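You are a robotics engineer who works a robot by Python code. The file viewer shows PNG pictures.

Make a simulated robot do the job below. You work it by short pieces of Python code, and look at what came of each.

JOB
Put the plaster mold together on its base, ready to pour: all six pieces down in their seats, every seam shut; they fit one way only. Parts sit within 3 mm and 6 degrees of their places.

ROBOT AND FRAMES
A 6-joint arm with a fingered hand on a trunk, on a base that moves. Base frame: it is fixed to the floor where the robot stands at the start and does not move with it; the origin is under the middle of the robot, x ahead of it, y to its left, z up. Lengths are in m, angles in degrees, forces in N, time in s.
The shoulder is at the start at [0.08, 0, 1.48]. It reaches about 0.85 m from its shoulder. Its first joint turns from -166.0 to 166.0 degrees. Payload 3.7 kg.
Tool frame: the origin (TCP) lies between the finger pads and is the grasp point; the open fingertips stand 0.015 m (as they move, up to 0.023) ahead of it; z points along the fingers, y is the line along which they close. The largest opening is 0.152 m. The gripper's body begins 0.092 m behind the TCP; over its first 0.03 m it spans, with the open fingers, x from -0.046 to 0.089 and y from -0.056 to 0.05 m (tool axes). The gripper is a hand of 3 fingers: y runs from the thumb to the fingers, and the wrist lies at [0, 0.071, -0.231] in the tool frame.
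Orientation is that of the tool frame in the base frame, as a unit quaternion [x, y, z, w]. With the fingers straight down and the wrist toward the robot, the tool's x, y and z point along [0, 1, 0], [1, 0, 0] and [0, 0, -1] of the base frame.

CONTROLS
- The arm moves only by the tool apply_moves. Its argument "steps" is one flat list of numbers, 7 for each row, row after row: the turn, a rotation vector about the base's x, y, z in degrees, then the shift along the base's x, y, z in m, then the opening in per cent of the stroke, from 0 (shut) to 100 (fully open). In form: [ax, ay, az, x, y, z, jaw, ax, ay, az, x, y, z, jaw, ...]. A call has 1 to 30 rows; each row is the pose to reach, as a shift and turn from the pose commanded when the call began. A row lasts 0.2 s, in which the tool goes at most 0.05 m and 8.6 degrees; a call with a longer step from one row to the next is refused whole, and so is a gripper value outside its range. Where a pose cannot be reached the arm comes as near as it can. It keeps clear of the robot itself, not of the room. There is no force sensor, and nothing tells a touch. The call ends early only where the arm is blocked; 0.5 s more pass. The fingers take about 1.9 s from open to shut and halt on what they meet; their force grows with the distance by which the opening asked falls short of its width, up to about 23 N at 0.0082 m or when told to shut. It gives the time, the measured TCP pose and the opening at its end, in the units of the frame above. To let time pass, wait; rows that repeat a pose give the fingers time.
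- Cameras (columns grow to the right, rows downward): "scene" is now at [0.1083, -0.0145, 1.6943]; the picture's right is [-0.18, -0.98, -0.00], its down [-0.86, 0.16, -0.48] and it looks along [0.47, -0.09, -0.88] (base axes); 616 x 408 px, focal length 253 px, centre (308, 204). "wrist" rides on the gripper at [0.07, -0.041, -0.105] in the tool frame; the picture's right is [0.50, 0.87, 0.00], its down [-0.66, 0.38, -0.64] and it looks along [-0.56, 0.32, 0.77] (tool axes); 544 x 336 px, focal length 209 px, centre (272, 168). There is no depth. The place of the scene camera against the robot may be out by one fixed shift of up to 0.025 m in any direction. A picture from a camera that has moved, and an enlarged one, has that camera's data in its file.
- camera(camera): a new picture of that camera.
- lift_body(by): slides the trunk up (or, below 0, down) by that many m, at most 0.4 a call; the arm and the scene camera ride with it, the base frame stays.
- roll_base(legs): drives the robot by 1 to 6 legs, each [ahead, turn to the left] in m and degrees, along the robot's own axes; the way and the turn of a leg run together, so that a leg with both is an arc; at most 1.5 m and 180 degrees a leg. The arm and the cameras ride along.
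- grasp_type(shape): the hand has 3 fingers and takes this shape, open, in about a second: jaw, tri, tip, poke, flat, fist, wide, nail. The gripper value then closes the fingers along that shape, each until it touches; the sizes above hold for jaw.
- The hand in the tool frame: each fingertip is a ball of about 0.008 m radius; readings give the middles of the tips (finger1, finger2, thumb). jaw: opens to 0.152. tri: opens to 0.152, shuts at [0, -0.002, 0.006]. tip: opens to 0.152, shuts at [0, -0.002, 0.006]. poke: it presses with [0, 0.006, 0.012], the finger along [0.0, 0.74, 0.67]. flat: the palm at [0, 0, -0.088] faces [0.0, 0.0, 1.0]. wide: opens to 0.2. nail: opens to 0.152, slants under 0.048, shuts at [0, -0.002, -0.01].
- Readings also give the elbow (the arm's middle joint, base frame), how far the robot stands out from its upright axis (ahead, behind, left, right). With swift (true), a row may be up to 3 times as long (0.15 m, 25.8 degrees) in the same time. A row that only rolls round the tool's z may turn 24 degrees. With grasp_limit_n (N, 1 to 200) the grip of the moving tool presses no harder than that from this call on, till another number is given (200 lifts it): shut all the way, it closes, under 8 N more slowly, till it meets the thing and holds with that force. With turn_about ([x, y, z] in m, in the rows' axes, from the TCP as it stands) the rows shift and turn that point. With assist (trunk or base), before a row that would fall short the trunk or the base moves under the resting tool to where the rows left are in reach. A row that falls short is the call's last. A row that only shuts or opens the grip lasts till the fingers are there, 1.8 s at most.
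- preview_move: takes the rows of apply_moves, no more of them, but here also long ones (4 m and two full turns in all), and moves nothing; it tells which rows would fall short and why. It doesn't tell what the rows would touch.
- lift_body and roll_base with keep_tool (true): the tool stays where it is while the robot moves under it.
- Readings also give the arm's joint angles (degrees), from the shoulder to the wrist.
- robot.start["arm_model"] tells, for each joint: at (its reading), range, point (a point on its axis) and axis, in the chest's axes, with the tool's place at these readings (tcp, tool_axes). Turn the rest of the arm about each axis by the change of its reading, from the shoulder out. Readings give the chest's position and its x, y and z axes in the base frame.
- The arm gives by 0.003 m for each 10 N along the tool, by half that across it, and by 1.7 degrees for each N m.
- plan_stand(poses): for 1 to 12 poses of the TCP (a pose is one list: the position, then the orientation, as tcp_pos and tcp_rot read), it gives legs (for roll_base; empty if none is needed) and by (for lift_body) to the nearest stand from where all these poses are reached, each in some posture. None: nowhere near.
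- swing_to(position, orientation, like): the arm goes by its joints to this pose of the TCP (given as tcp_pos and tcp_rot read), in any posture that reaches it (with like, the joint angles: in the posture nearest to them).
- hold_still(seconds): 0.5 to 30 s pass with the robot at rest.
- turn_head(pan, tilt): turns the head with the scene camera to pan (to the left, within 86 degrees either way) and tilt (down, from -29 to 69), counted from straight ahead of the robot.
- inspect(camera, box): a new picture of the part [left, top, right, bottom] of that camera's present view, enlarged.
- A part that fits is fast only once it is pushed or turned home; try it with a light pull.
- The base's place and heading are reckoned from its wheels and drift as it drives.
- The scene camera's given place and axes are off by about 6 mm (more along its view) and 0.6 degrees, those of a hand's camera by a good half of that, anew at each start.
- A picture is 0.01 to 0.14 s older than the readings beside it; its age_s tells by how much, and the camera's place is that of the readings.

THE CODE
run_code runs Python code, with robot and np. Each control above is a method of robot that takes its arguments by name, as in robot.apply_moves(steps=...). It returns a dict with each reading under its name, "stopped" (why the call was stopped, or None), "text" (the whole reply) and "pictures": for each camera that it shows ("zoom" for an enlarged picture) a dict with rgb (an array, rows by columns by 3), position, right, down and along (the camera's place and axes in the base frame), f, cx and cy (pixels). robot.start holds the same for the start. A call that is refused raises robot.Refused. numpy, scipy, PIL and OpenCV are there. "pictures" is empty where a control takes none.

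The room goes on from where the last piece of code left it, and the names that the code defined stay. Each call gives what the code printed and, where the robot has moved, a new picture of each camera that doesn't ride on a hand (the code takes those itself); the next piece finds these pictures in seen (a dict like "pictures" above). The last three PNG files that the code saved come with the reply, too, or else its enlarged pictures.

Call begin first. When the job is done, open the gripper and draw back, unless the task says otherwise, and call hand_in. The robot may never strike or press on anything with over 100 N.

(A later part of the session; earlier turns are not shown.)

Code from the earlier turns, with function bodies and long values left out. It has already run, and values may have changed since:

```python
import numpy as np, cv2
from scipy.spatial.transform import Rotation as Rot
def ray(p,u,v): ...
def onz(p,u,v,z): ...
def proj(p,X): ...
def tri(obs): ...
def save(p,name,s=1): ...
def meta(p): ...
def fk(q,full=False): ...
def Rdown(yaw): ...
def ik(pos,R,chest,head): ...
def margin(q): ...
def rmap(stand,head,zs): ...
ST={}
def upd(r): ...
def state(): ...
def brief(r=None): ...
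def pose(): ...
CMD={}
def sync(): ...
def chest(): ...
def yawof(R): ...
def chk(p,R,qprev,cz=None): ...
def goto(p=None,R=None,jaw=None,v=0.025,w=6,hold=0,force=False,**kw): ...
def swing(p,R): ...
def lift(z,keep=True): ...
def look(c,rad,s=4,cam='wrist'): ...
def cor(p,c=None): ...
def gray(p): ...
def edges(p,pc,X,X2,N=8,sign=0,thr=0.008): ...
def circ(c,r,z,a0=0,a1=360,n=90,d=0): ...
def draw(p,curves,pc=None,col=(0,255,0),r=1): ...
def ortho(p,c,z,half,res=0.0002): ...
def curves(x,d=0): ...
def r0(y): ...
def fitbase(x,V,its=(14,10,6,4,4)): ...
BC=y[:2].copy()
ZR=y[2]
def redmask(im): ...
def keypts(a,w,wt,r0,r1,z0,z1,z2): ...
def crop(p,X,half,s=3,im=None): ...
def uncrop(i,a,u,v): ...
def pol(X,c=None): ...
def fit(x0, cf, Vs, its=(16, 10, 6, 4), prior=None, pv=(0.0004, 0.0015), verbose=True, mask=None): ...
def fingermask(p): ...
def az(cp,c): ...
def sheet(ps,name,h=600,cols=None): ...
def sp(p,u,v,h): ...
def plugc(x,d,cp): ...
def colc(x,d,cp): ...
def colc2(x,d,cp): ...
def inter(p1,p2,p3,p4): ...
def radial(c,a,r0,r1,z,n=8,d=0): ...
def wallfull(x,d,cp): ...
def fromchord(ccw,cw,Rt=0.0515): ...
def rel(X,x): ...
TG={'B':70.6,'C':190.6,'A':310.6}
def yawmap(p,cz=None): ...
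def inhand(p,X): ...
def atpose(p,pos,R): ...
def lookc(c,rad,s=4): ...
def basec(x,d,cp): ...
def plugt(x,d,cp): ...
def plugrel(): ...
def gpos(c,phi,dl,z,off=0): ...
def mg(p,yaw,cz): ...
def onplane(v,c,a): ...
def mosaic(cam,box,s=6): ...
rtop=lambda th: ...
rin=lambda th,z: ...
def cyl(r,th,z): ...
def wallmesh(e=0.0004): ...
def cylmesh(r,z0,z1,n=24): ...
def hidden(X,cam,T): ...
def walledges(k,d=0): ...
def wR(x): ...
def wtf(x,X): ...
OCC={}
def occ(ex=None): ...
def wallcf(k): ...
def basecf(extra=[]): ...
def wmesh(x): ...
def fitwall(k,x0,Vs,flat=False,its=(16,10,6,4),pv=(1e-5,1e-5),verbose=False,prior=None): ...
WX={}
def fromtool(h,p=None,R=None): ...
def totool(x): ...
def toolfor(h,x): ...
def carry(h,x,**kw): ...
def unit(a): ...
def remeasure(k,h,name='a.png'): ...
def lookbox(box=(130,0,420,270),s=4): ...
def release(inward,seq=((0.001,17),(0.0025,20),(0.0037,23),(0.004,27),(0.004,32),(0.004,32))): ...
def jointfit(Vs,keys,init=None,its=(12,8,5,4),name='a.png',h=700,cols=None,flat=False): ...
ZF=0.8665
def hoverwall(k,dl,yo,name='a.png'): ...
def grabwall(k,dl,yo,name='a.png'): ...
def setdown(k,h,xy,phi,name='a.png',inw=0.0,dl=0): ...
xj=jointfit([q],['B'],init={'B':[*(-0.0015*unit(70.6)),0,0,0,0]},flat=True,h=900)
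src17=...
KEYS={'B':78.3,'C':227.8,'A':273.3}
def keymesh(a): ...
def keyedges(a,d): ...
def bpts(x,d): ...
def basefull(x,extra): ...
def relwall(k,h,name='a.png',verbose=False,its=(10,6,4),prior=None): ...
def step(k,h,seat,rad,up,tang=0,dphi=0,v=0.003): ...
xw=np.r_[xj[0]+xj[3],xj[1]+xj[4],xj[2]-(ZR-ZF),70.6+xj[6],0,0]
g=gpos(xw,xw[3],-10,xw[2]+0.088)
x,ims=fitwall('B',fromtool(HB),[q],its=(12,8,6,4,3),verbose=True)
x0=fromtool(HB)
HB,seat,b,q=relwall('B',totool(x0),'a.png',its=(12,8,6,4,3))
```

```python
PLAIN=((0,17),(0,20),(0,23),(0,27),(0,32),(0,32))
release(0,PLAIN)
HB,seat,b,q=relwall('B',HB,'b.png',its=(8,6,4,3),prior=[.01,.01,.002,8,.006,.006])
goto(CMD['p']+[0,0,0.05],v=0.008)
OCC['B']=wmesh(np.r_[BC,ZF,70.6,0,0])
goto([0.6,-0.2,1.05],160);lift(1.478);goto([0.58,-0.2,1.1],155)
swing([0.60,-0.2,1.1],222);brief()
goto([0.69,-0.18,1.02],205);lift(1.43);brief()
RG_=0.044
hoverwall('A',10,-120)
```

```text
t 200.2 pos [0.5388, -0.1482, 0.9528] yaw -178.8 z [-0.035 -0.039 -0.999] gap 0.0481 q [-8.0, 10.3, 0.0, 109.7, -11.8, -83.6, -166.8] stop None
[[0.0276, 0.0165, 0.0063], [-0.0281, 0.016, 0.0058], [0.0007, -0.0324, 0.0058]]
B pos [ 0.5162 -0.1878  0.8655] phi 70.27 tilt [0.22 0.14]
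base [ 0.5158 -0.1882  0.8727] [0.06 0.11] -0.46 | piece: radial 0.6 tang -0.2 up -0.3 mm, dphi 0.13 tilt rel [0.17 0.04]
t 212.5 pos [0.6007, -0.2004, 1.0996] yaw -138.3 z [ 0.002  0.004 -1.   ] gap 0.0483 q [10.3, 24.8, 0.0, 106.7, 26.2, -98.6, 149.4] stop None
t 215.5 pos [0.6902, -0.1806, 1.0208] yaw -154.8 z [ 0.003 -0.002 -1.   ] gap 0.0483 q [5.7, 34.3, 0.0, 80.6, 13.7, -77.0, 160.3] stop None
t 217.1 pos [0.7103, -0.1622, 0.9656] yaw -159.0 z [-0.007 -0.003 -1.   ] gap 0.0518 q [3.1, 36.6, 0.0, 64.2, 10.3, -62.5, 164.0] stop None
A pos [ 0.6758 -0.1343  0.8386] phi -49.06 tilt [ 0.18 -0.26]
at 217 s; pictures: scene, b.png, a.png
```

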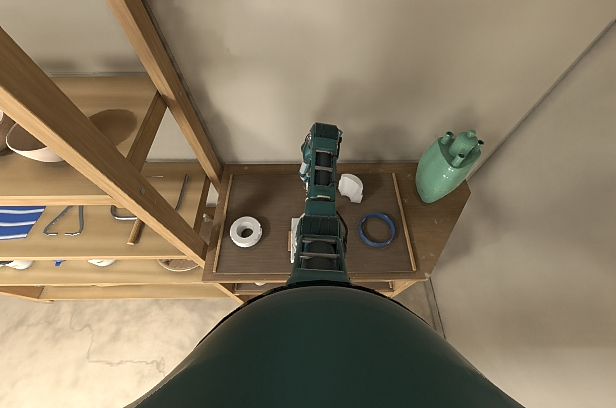

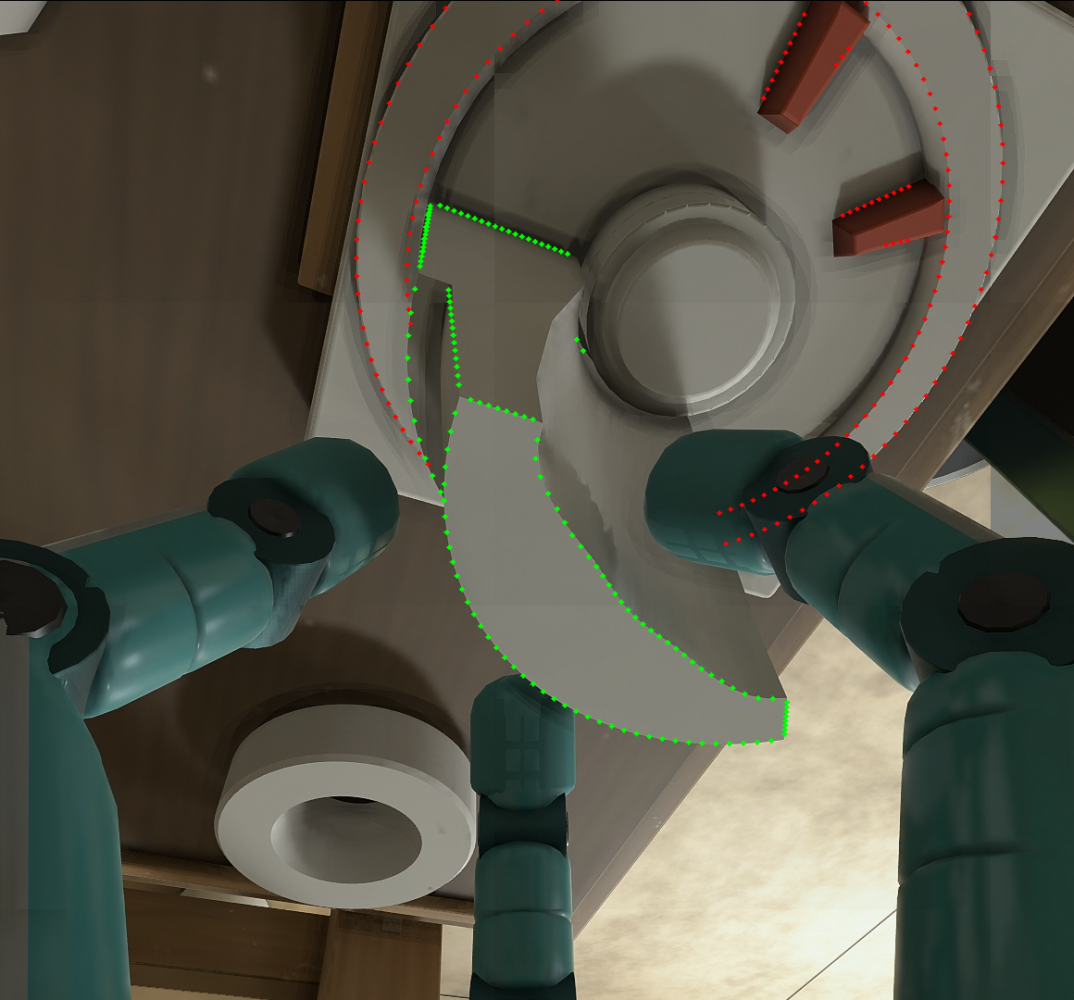

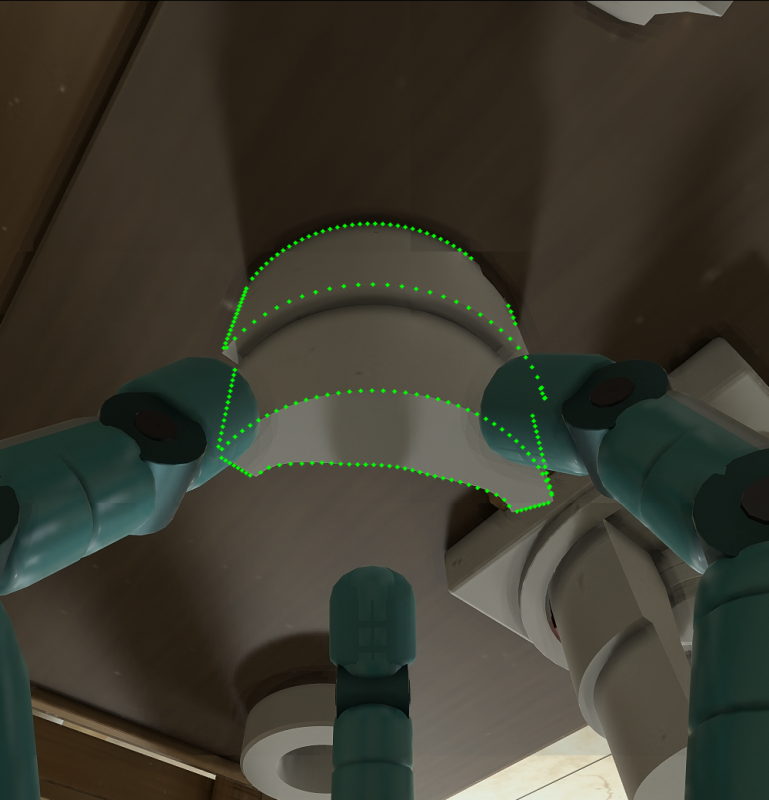

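```python
HA_=grabwall('A',10,-120,'b.png')
goto(CMD['p']+[0,0,0.045],v=0.008)
x=fromtool(HA_);carry(HA_,[*x[:2],0.895,310.6,0,0],v=0.008,w=2)
HA_=remeasure('A',HA_,'c.png')
carry(HA_,[0.62,-0.20,0.895,310.6,0,0],v=0.012)
carry(HA_,[*(BC+0.035*unit(310.6)),0.895,310.6,0,0],v=0.012)
carry(HA_,[*(BC+0.012*unit(310.6)),0.892,310.6,0,0],v=0.008);brief()
HA_,seat,b,q=relwall('A',HA_,'a.png',its=(14,8,6,4,3),verbose=True)
```

```text
A pos [ 0.6754 -0.1333  0.8377] phi -49.72 tilt [ 0.21 -0.36]
t 222.1 pos [0.7096, -0.1625, 0.9249] yaw -159.0 z [-0.007  0.    -1.   ] gap 0.0265 q [3.2, 36.8, 0.0, 55.1, 11.5, -53.8, 161.8] stop None
[[0.0158, 0.0095, 0.0046], [-0.0194, 0.0111, 0.0066], [0.0005, -0.0195, 0.0038]]
A pos [ 0.6753 -0.1336  0.8382] phi -48.34 tilt [-0.37 -0.83]
t 223.4 pos [0.7102, -0.1624, 0.9354] yaw -159.0 z [-0.007 -0.003 -1.   ] gap 0.0266 q [3.2, 36.6, 0.0, 57.6, 11.1, -56.0, 162.4] stop None
[[0.0158, 0.0095, 0.0046], [-0.0194, 0.0111, 0.0066], [-0.0003, -0.0186, 0.0033]]
A pos [ 0.6767 -0.1343  0.8474] phi -48.33 tilt [-0.82 -1.85]
A pos [ 0.6764 -0.1342  0.8951] phi -49.46 tilt [0.08 0.31]
  shift vs expected [-0.3936  0.1208  0.0536] -0.06 [0.0839 0.31  ]
t 231.1 pos [0.5576, -0.2277, 0.9786] yaw -160.2 z [-0.032  0.013 -0.999] gap 0.0273 q [11.6, 11.8, 0.0, 108.7, 14.4, -84.5, 162.1] stop None
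fit [  0.5248  -0.1971   0.8924 -49.5359   0.0101  -0.0008]
  view 0 n [138] mad [0.3] dp mm [ 0. -0.  0.  0.  0.  0.]
A pos [ 0.5248 -0.1971  0.8924] phi -49.54 tilt [ 0.58 -0.05]
fit [ 0.5172 -0.1894  0.8732  0.0002 -0.0006 -0.    ]
  view 0 n [86] mad [0.4] dp mm [ 0.  0.  0. -0.  0.  0.]
base [ 0.5172 -0.1894  0.8732] [ 0.01 -0.03] -0.0 | piece: radial 10.8 tang 0.8 up 26.1 mm, dphi -0.14 tilt rel [ 0.57 -0.01]
at 231 s; pictures: scene, b.png, c.png, a.png
```

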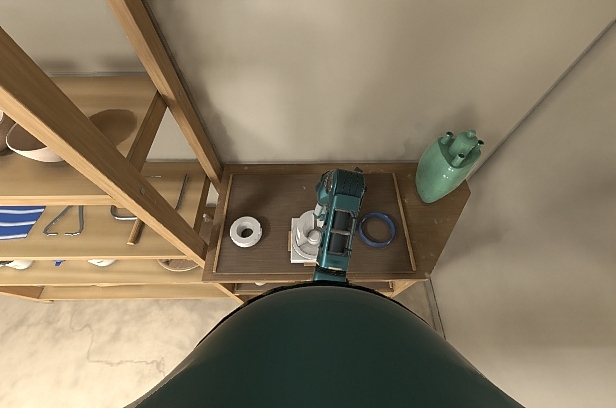

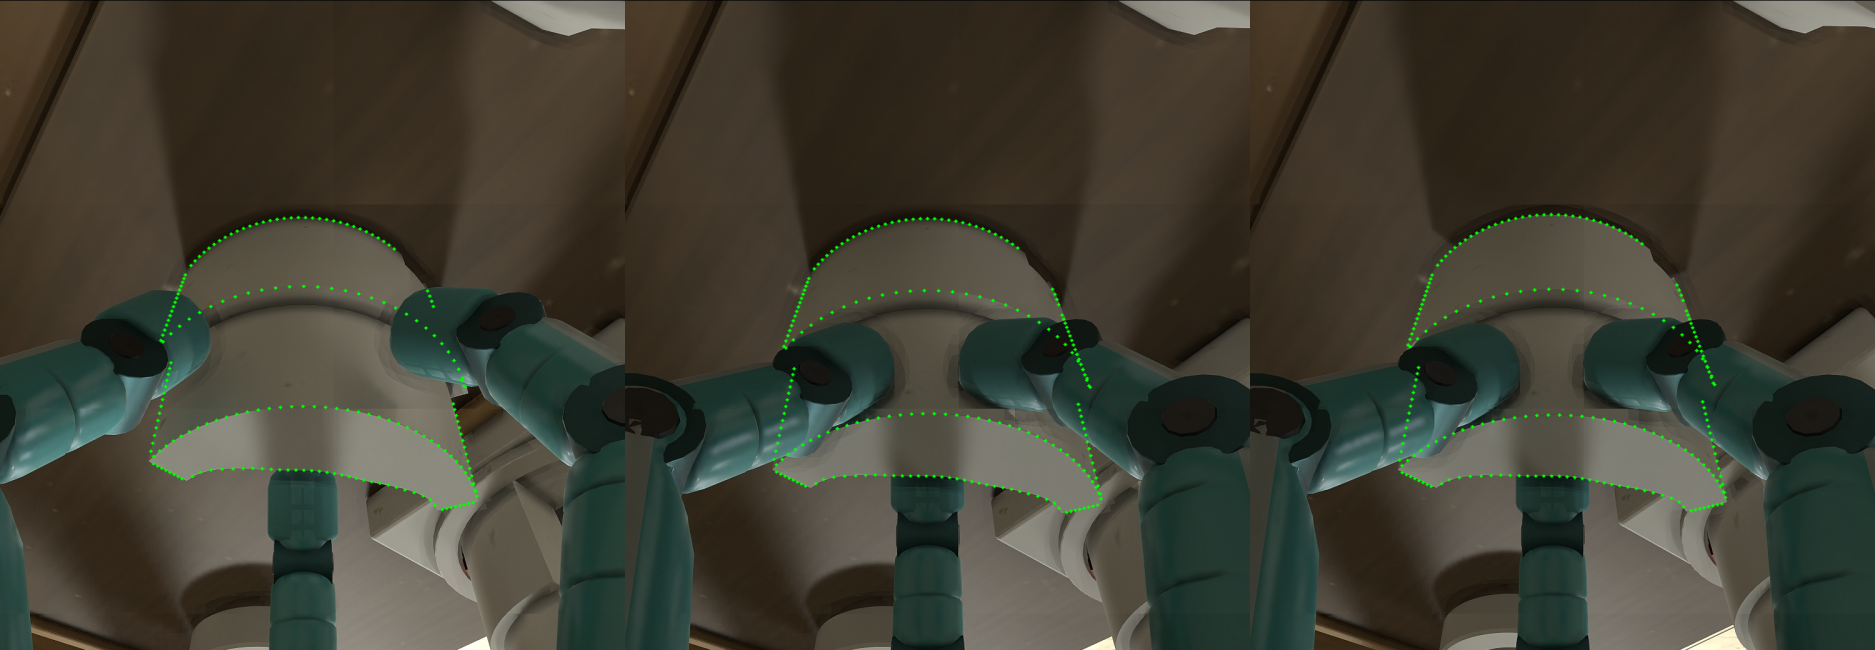

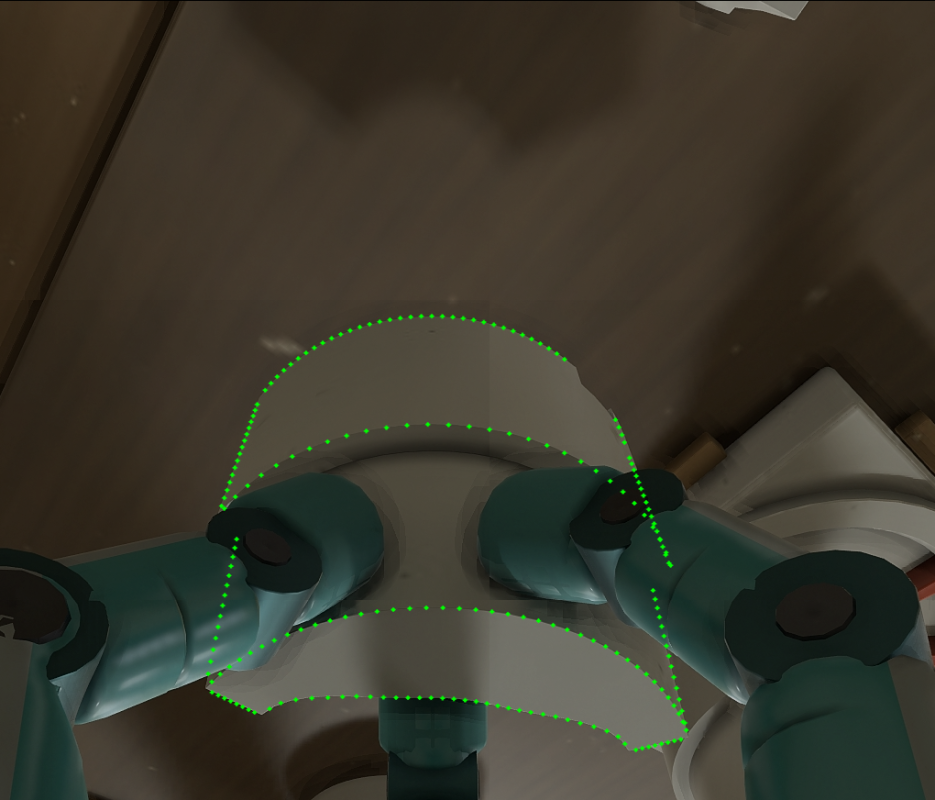

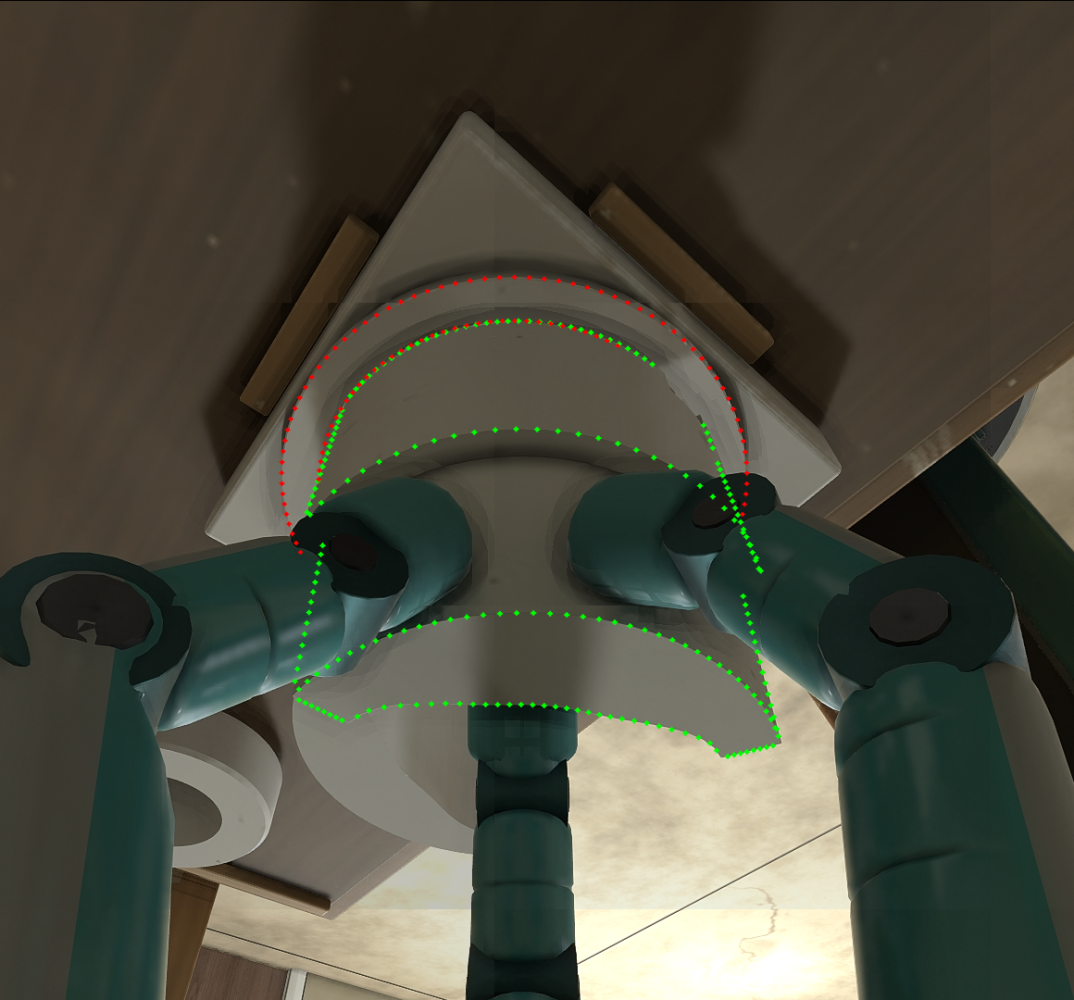

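```python
step('A',HA_,seat,0.006,0.022)
step('A',HA_,seat,0.004,0.012)
HA_,seat,b,q=relwall('A',HA_,'b.png',its=(10,6,4,3))
step('A',HA_,seat,0.0012,0.010,v=0.0015)
HA_,seat,b,q=relwall('A',HA_,'a.png',its=(10,6,4,3))
```

```text
t 232.2 pos [0.556, -0.2232, 0.9751] yaw -160.2 z [-0.029  0.003 -1.   ] gap 0.0267 q [10.5, 11.0, 0.0, 109.0, 13.4, -83.7, 162.6] stop None
t 233.5 pos [0.5564, -0.2199, 0.9653] yaw -160.2 z [-0.033  0.006 -0.999] gap 0.0264 q [10.2, 10.3, 0.0, 107.7, 13.2, -81.6, 162.4] stop None
A pos [ 0.5189 -0.1933  0.8783] phi -49.16 tilt [-0.5   0.56]
base [ 0.5159 -0.1906  0.8735] [-0.03  0.01] -0.0 | piece: radial 4.0 tang 0.5 up 11.7 mm, dphi 0.24 tilt rel [-0.47  0.55]
t 234.6 pos [0.5516, -0.2213, 0.9634] yaw -160.2 z [-0.022  0.013 -1.   ] gap 0.0267 q [10.5, 9.2, 0.0, 108.7, 13.9, -81.1, 162.2] stop None
A pos [ 0.5168 -0.1909  0.8767] phi -49.29 tilt [ 0.36 -0.1 ]
base [ 0.5158 -0.1896  0.8741] [ 0.01 -0.04] -0.0 | piece: radial 1.7 tang -0.1 up 9.5 mm, dphi 0.11 tilt rel [ 0.35 -0.07]
at 235 s; pictures: scene, b.png, a.png
```

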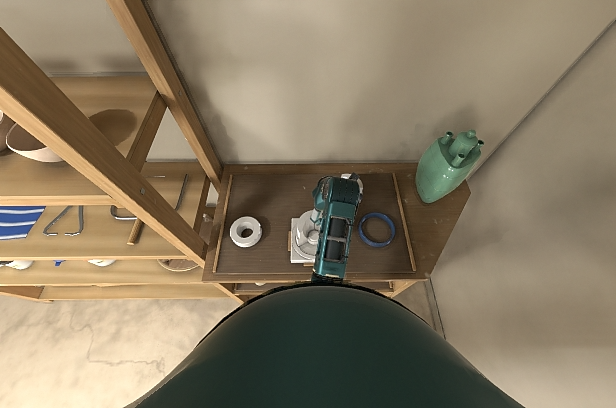

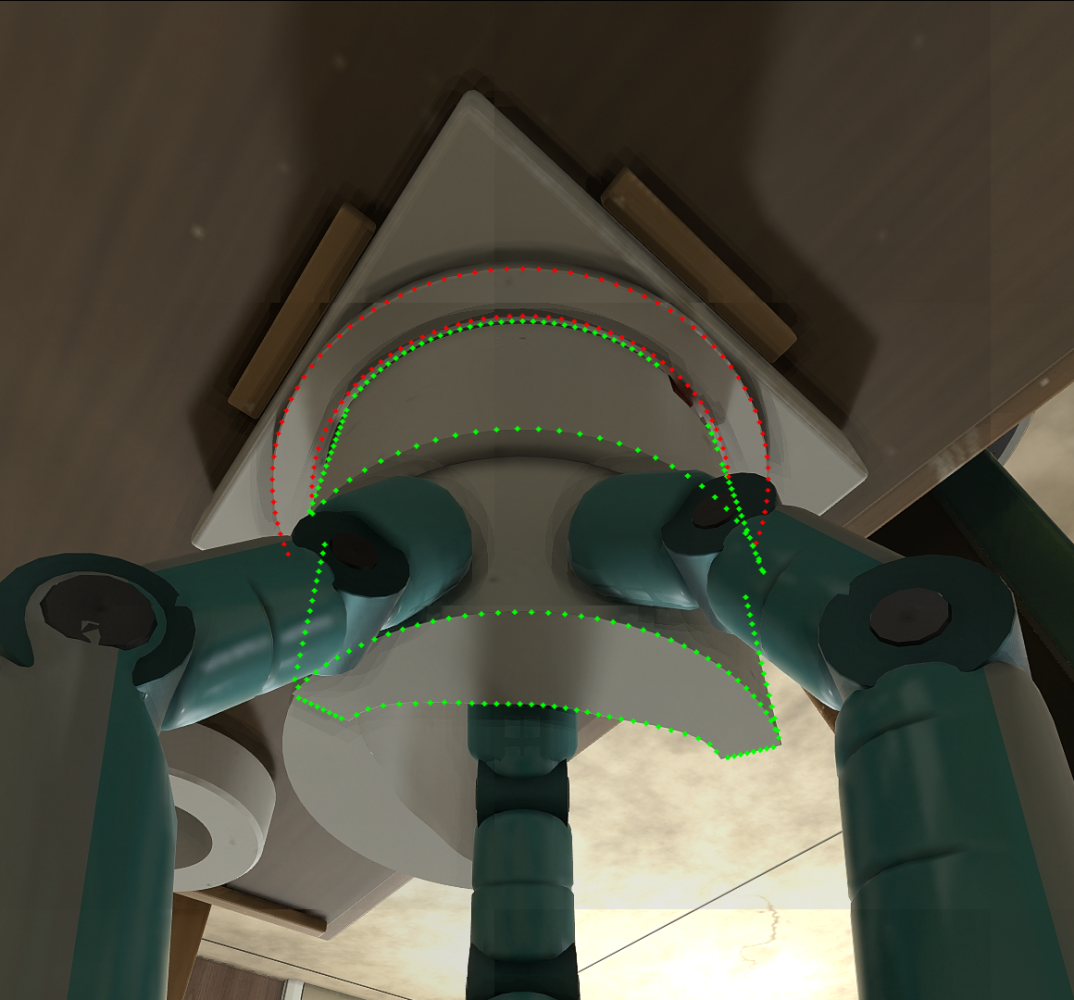

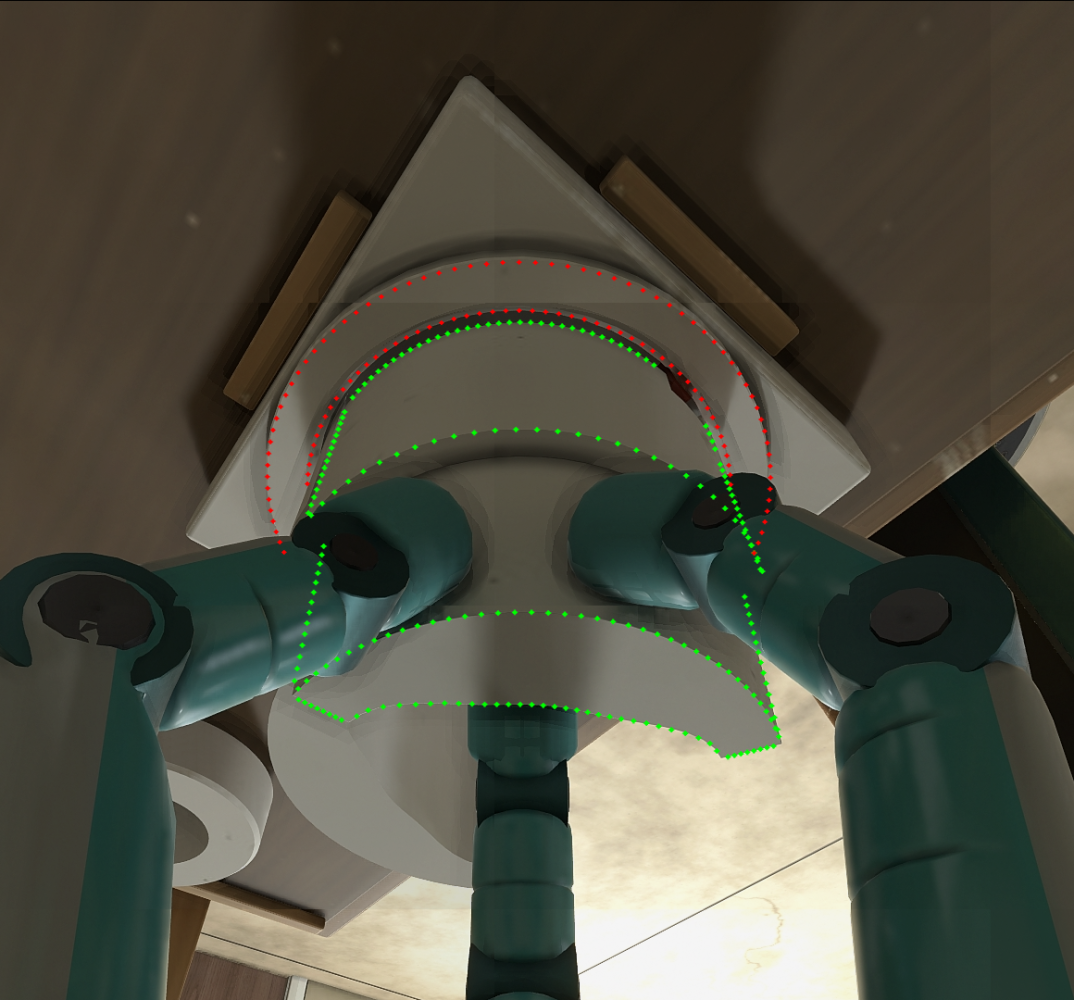

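```python
def nudge(k,h,seat,rad,up,tang=0,v=0.0015):
    x=fromtool(h);t=np.r_[seat[:2]+rad*unit(TG[k])+tang*unit(TG[k]+90),seat[2]+up]
    goto(CMD['p']+t-x[:3],v=v);brief()
nudge('A',HA_,seat,0.0007,0.008);nudge('A',HA_,seat,0.0006,0.004)
HA_,seat,b,q=relwall('A',HA_,'b.png',its=(8,6,4,3))
nudge('A',HA_,seat,0.0005,0.0,v=0.001)
HA_,seat,b,q=relwall('A',HA_,'a.png',its=(8,6,4,3));print(ST['fingertips'])
```

```text
t 235.5 pos [0.5522, -0.2207, 0.9608] yaw -160.2 z [-0.022  0.013 -1.   ] gap 0.0272 q [10.4, 9.1, 0.0, 108.5, 13.9, -80.8, 162.3] stop None
t 236.6 pos [0.5506, -0.2209, 0.9582] yaw -160.2 z [-0.022  0.013 -1.   ] gap 0.0268 q [10.4, 8.9, 0.0, 107.9, 13.9, -80.1, 162.1] stop None
A pos [ 0.5157 -0.1902  0.8713] phi -49.31 tilt [0.28 0.21]
base [ 0.5157 -0.1895  0.8738] [-0.01 -0.03] 0.0 | piece: radial 0.5 tang -0.4 up 4.3 mm, dphi 0.09 tilt rel [0.29 0.24]
t 238.1 pos [0.5526, -0.2204, 0.9532] yaw -160.2 z [-0.022  0.013 -1.   ] gap 0.0269 q [10.4, 8.8, 0.0, 107.0, 13.9, -79.1, 161.9] stop None
A pos [ 0.5176 -0.1895  0.8666] phi -49.80 tilt [ 0.51 -0.83]
base [ 0.5158 -0.1895  0.8728] [-0.05  0.02] 0.0 | piece: radial 1.2 tang 1.4 up 0.8 mm, dphi -0.40 tilt rel [ 0.56 -0.86]
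[[0.0158, 0.0095, 0.0046], [-0.0194, 0.0111, 0.0066], [-0.0002, -0.0196, 0.0044]]
at 238 s; pictures: scene, b.png, a.png
```

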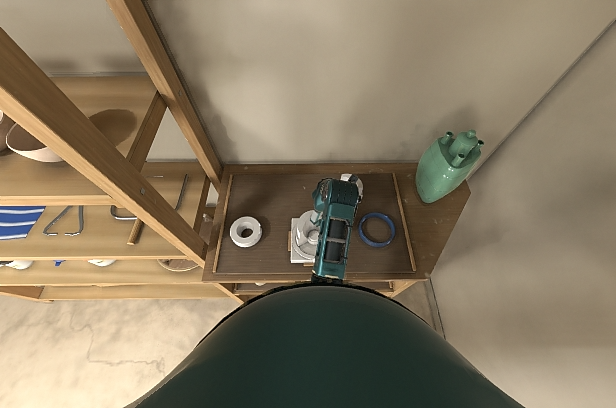

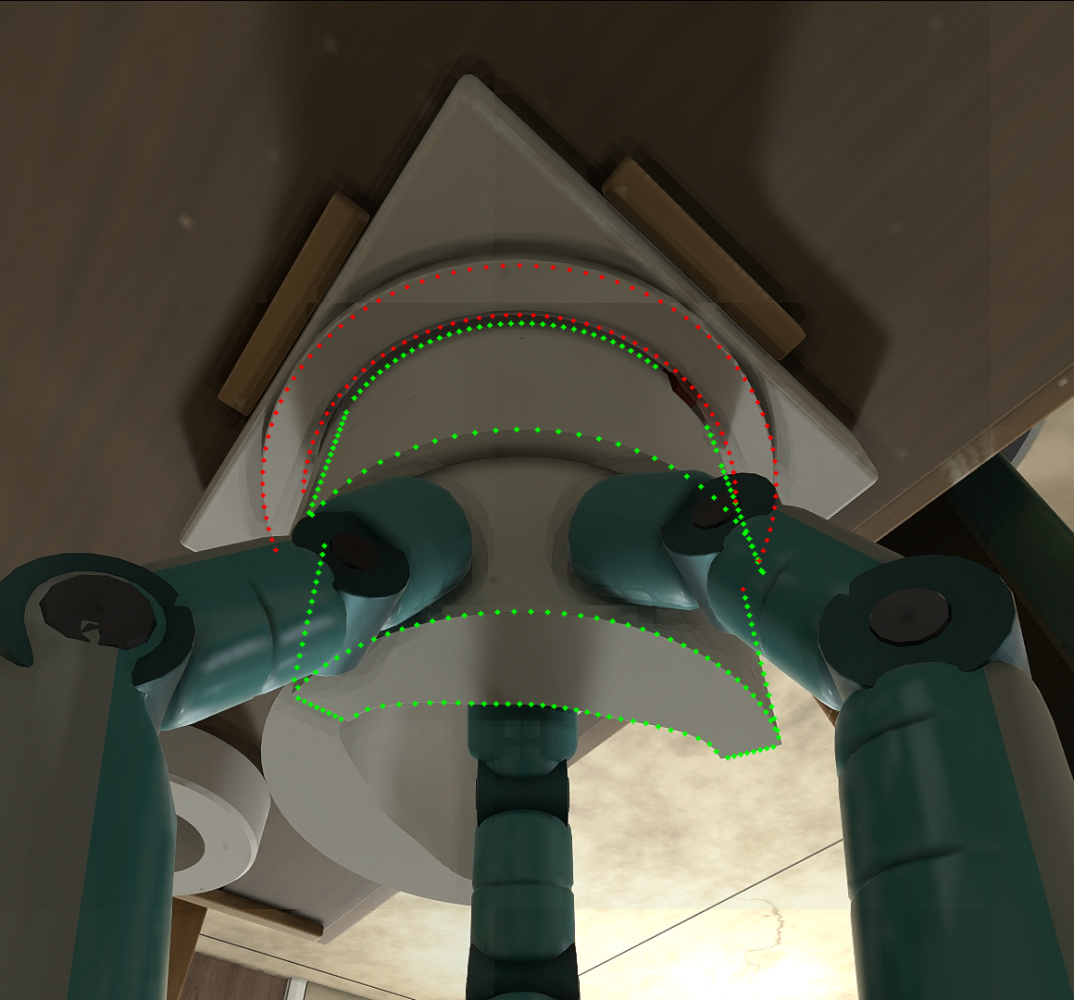

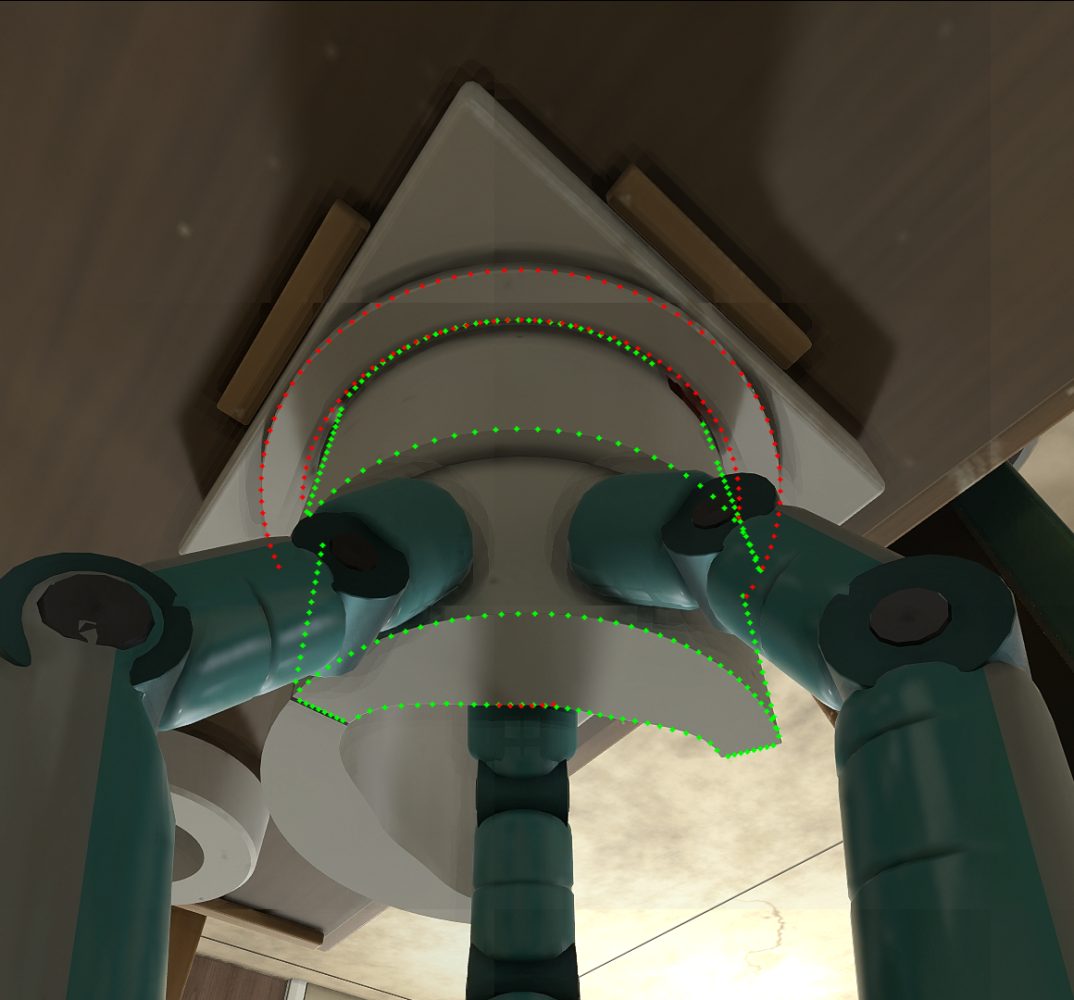

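```python
goto(CMD['p']+[0,0,-0.0015],v=0.001);brief()
p1=lookbox((170,60,380,270),4)
release(0,PLAIN)
p2=lookbox((170,60,380,270),4)
sheet([p1,p2],'b.png',840)
goto(CMD['p']+[0,0,0.05],v=0.008)
goto([0.55,-0.21,1.02],205,jaw=100);lift(1.478)
VS=[]
for p,yy in (([0.55,-0.21,1.02],205),([0.53,-0.16,1.02],250),([0.49,-0.21,1.02],225)):
    try:
        goto(p,yy);VS.append(lookc([*BC,0.92],0.11,4))
    except Exception as e: print(e)
xj=jointfit(VS,['B','A'])
```

```text
t 239.0 pos [0.5496, -0.2206, 0.9531] yaw -160.2 z [-0.022  0.013 -1.   ] gap 0.0271 q [10.4, 8.7, 0.0, 106.9, 13.9, -78.9, 161.8] stop None
t 241.1 pos [0.551, -0.2209, 0.9516] yaw -160.2 z [-0.022  0.018 -1.   ] gap 0.048 q [10.4, 8.7, 0.0, 106.7, 14.0, -78.7, 161.8] stop None
[[0.028, 0.0162, 0.0057], [-0.028, 0.0159, 0.0058], [0.0002, -0.0313, 0.0058]]
base [ 0.5154 -0.1895  0.8726]
B bottom rad 0.3 tang -0.5 up -0.2 | top rad 0.1 tang -0.2 | dphi 0.19 tilt [ 0.05 -0.19]
A bottom rad 1.0 tang -0.5 up -0.4 | top rad 0.5 tang -0.5 | dphi 0.15 tilt [-0.19 -0.17]
at 249 s; pictures: scene, b.png, a.png
```

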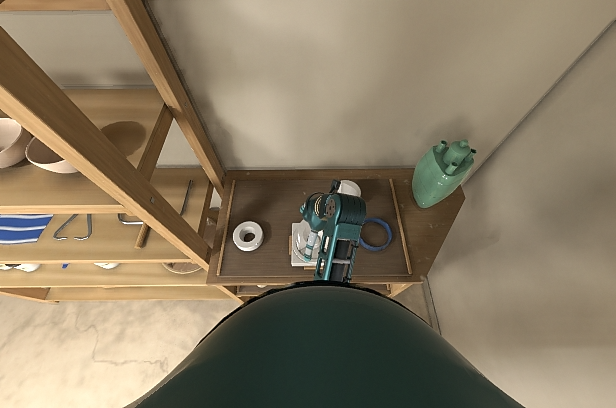

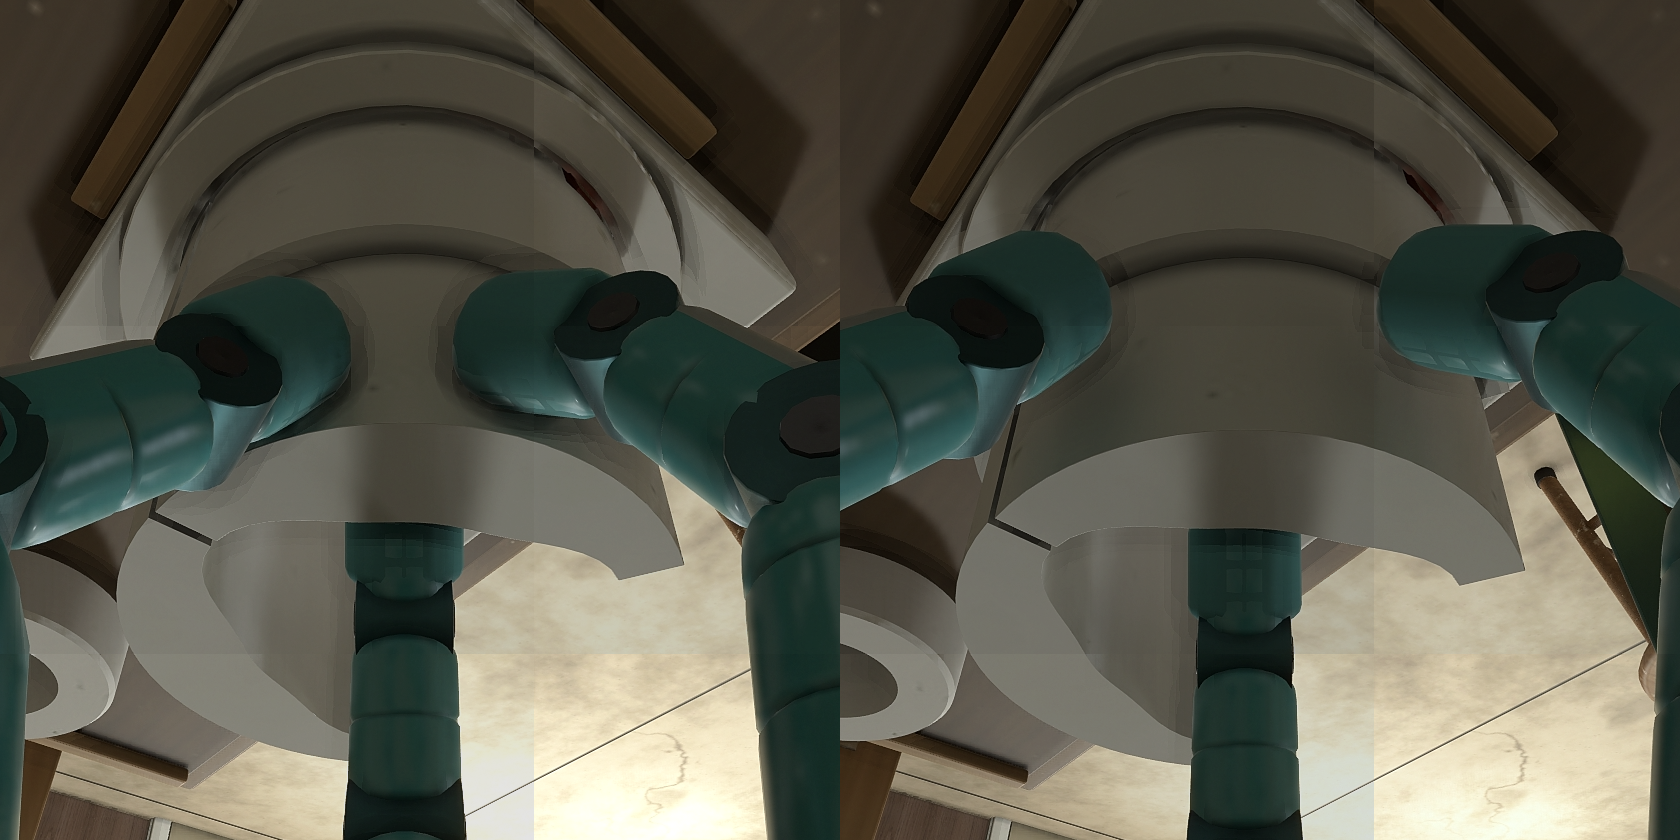

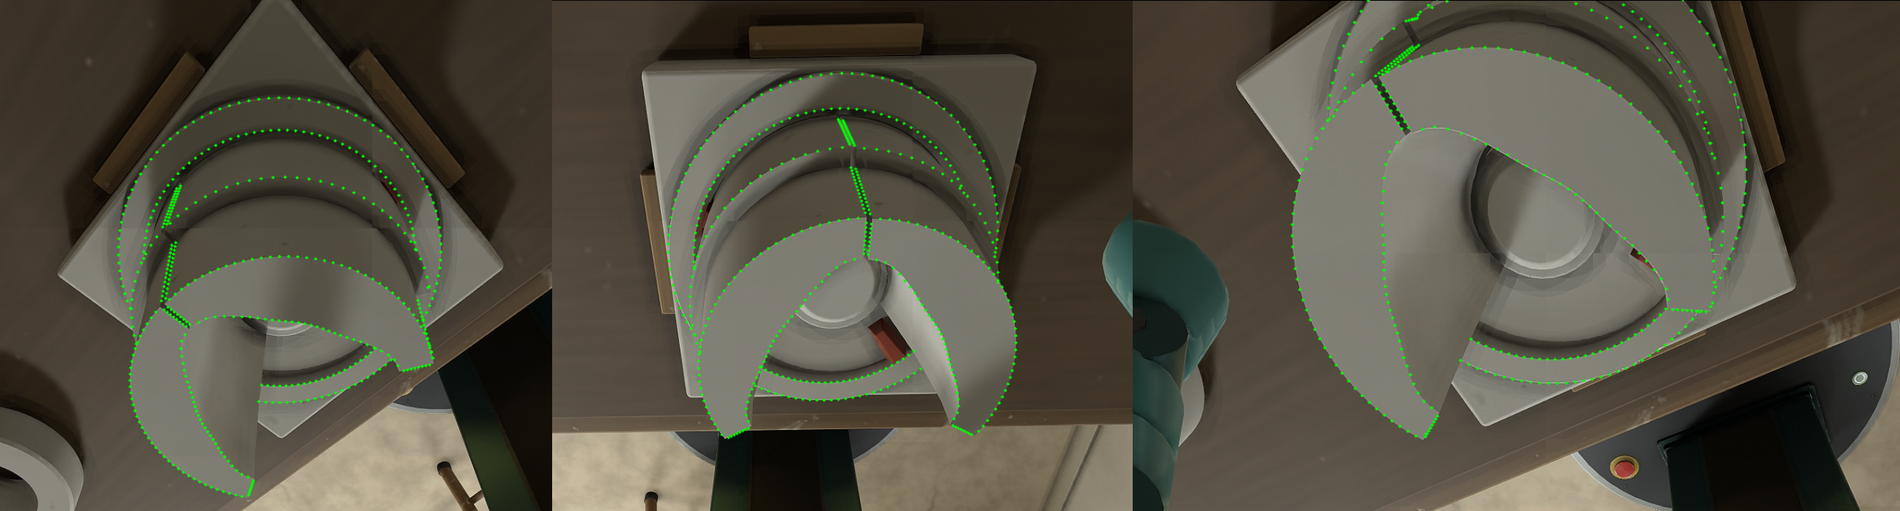

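```python
OCC['A']=wmesh(np.r_[BC,ZF,310.6,0,0])
g=gpos(WX['C'],330,15,0.9265);print([(cz,mg(g,225,cz),mg(g+[0,0,.04],225,cz)) for cz in (1.42,1.40,1.38,1.36,1.34)])
for sp_ in ((0.675,-0.135),(0.655,-0.11),(0.645,-0.07)):
  for ph in (305,309,313):
    g1=gpos(sp_,ph,15,0.9265);g2=gpos(sp_,ph,-15,0.9265)
    print(sp_,ph,mg(g1,ph+15-120,1.38),[(cz,mg(g2,ph-15,cz),mg(g2+[0,0,.04],ph-15,cz)) for cz in (1.41,1.39,1.37,1.35)])
```

```text
[(1.42, np.float64(18.9), np.float64(39.3)), (1.4, np.float64(32.1), np.float64(41.8)), (1.38, np.float64(39.3), np.float64(38.2)), (1.36, np.float64(41.8), np.float64(34.9)), (1.34, np.float64(38.2), np.float64(31.9))]
(0.675, -0.135) 305 6.3 [(1.41, None, np.float64(15.9)), (1.39, None, np.float64(11.0)), (1.37, np.float64(15.9), np.float64(7.2)), (1.35, np.float64(11.0), np.float64(4.0))]
(0.675, -0.135) 309 10.9 [(1.41, None, None), (1.39, None, np.float64(12.2)), (1.37, None, np.float64(7.5)), (1.35, np.float64(12.2), np.float64(3.9))]
(0.675, -0.135) 313 15.6 [(1.41, None, None), (1.39, None, None), (1.37, None, np.float64(9.0)), (1.35, None, np.float64(4.4))]
(0.655, -0.11) 305 2.5 [(1.41, np.float64(19.5), np.float64(10.6)), (1.39, np.float64(14.5), np.float64(7.2)), (1.37, np.float64(10.6), np.float64(4.1)), (1.35, np.float64(7.2), np.float64(1.3))]
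(0.655, -0.11) 309 7.0 [(1.41, np.float64(17.2), np.float64(10.4)), (1.39, np.float64(15.0), np.float64(6.7)), (1.37, np.float64(10.4), np.float64(3.4)), (1.35, np.float64(6.7), np.float64(0.5))]
(0.655, -0.11) 313 11.5 [(1.41, None, np.float64(10.9)), (1.39, np.float64(17.3), np.float64(6.5)), (1.37, np.float64(10.9), np.float64(3.0)), (1.35, np.float64(6.5), np.float64(-0.1))]
(0.645, -0.07) 305 -2.6 [(1.41, np.float64(19.7), np.float64(11.8)), (1.39, np.float64(15.4), np.float64(8.5)), (1.37, np.float64(11.8), np.float64(5.6)), (1.35, np.float64(8.5), np.float64(2.9))]
(0.645, -0.07) 309 1.9 [(1.41, np.float64(20.4), np.float64(11.3)), (1.39, np.float64(15.3), np.float64(7.8)), (1.37, np.float64(11.3), np.float64(4.7)), (1.35, np.float64(7.8), np.float64(1.9))]
(0.645, -0.07) 313 6.5 [(1.41, None, np.float64(11.1)), (1.39, np.float64(15.9), np.float64(7.3)), (1.37, np.float64(11.1), np.float64(4.0)), (1.35, np.float64(7.3), np.float64(1.1))]
at 249 s; pictures: none, as the robot has not moved
```

```python
goto([0.62,-0.26,1.03],225,jaw=34);goto([0.70,-0.28,1.01],225)
lift(1.39);brief()
WX['C'][3]=330.0
hoverwall('C',15,-120,'b.png')
HC=grabwall('C',15,-120,'b.png')
goto(CMD['p']+[0,0,0.006],v=0.003)
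HC=remeasure('C',HC,'c.png')
```

```text
t 253.7 pos [0.7006, -0.2805, 1.0096] yaw -135.0 z [ 0.003  0.001 -1.   ] gap 0.0511 q [19.6, 41.6, 0.0, 73.5, 31.9, -89.2, 132.1] stop None
t 255.1 pos [0.7399, -0.2861, 0.9682] yaw -135.0 z [ 0.003  0.001 -1.   ] gap 0.0515 q [19.5, 48.7, 0.0, 49.7, 33.1, -75.1, 123.2] stop None
C pos [ 0.6971 -0.2766  0.8359] phi 330.16 tilt [-0.06  0.24]
C pos [ 0.6973 -0.2766  0.8364] phi 330.05 tilt [-0.09  0.15]
t 259.9 pos [0.7402, -0.2872, 0.9268] yaw -135.0 z [ 0.003  0.001 -1.   ] gap 0.0263 q [19.6, 50.1, 0.0, 37.7, 35.2, -66.4, 116.8] stop None
[[0.0176, 0.0102, 0.0054], [-0.018, 0.0109, 0.0061], [0.0, -0.019, 0.0046]]
C pos [ 0.6963 -0.2766  0.837 ] phi 331.64 tilt [-0.16 -0.25]
t 261.2 pos [0.74, -0.2886, 0.9371] yaw -135.0 z [ 0.003  0.001 -1.   ] gap 0.0268 q [19.6, 49.6, 0.0, 40.9, 34.6, -68.6, 118.4] stop None
[[0.0147, 0.0094, 0.0051], [-0.018, 0.0109, 0.0061], [0.0, -0.019, 0.0046]]
C pos [ 0.6987 -0.2753  0.846 ] phi -28.36 tilt [ 0.67 -2.06]
C pos [ 0.6984 -0.2755  0.8521] phi -28.39 tilt [ 0.53 -1.9 ]
  shift vs expected [-0.2486 -0.208   0.0383] -0.03 [-0.1433  0.1598]
at 262 s; pictures: scene, b.png, c.png
```

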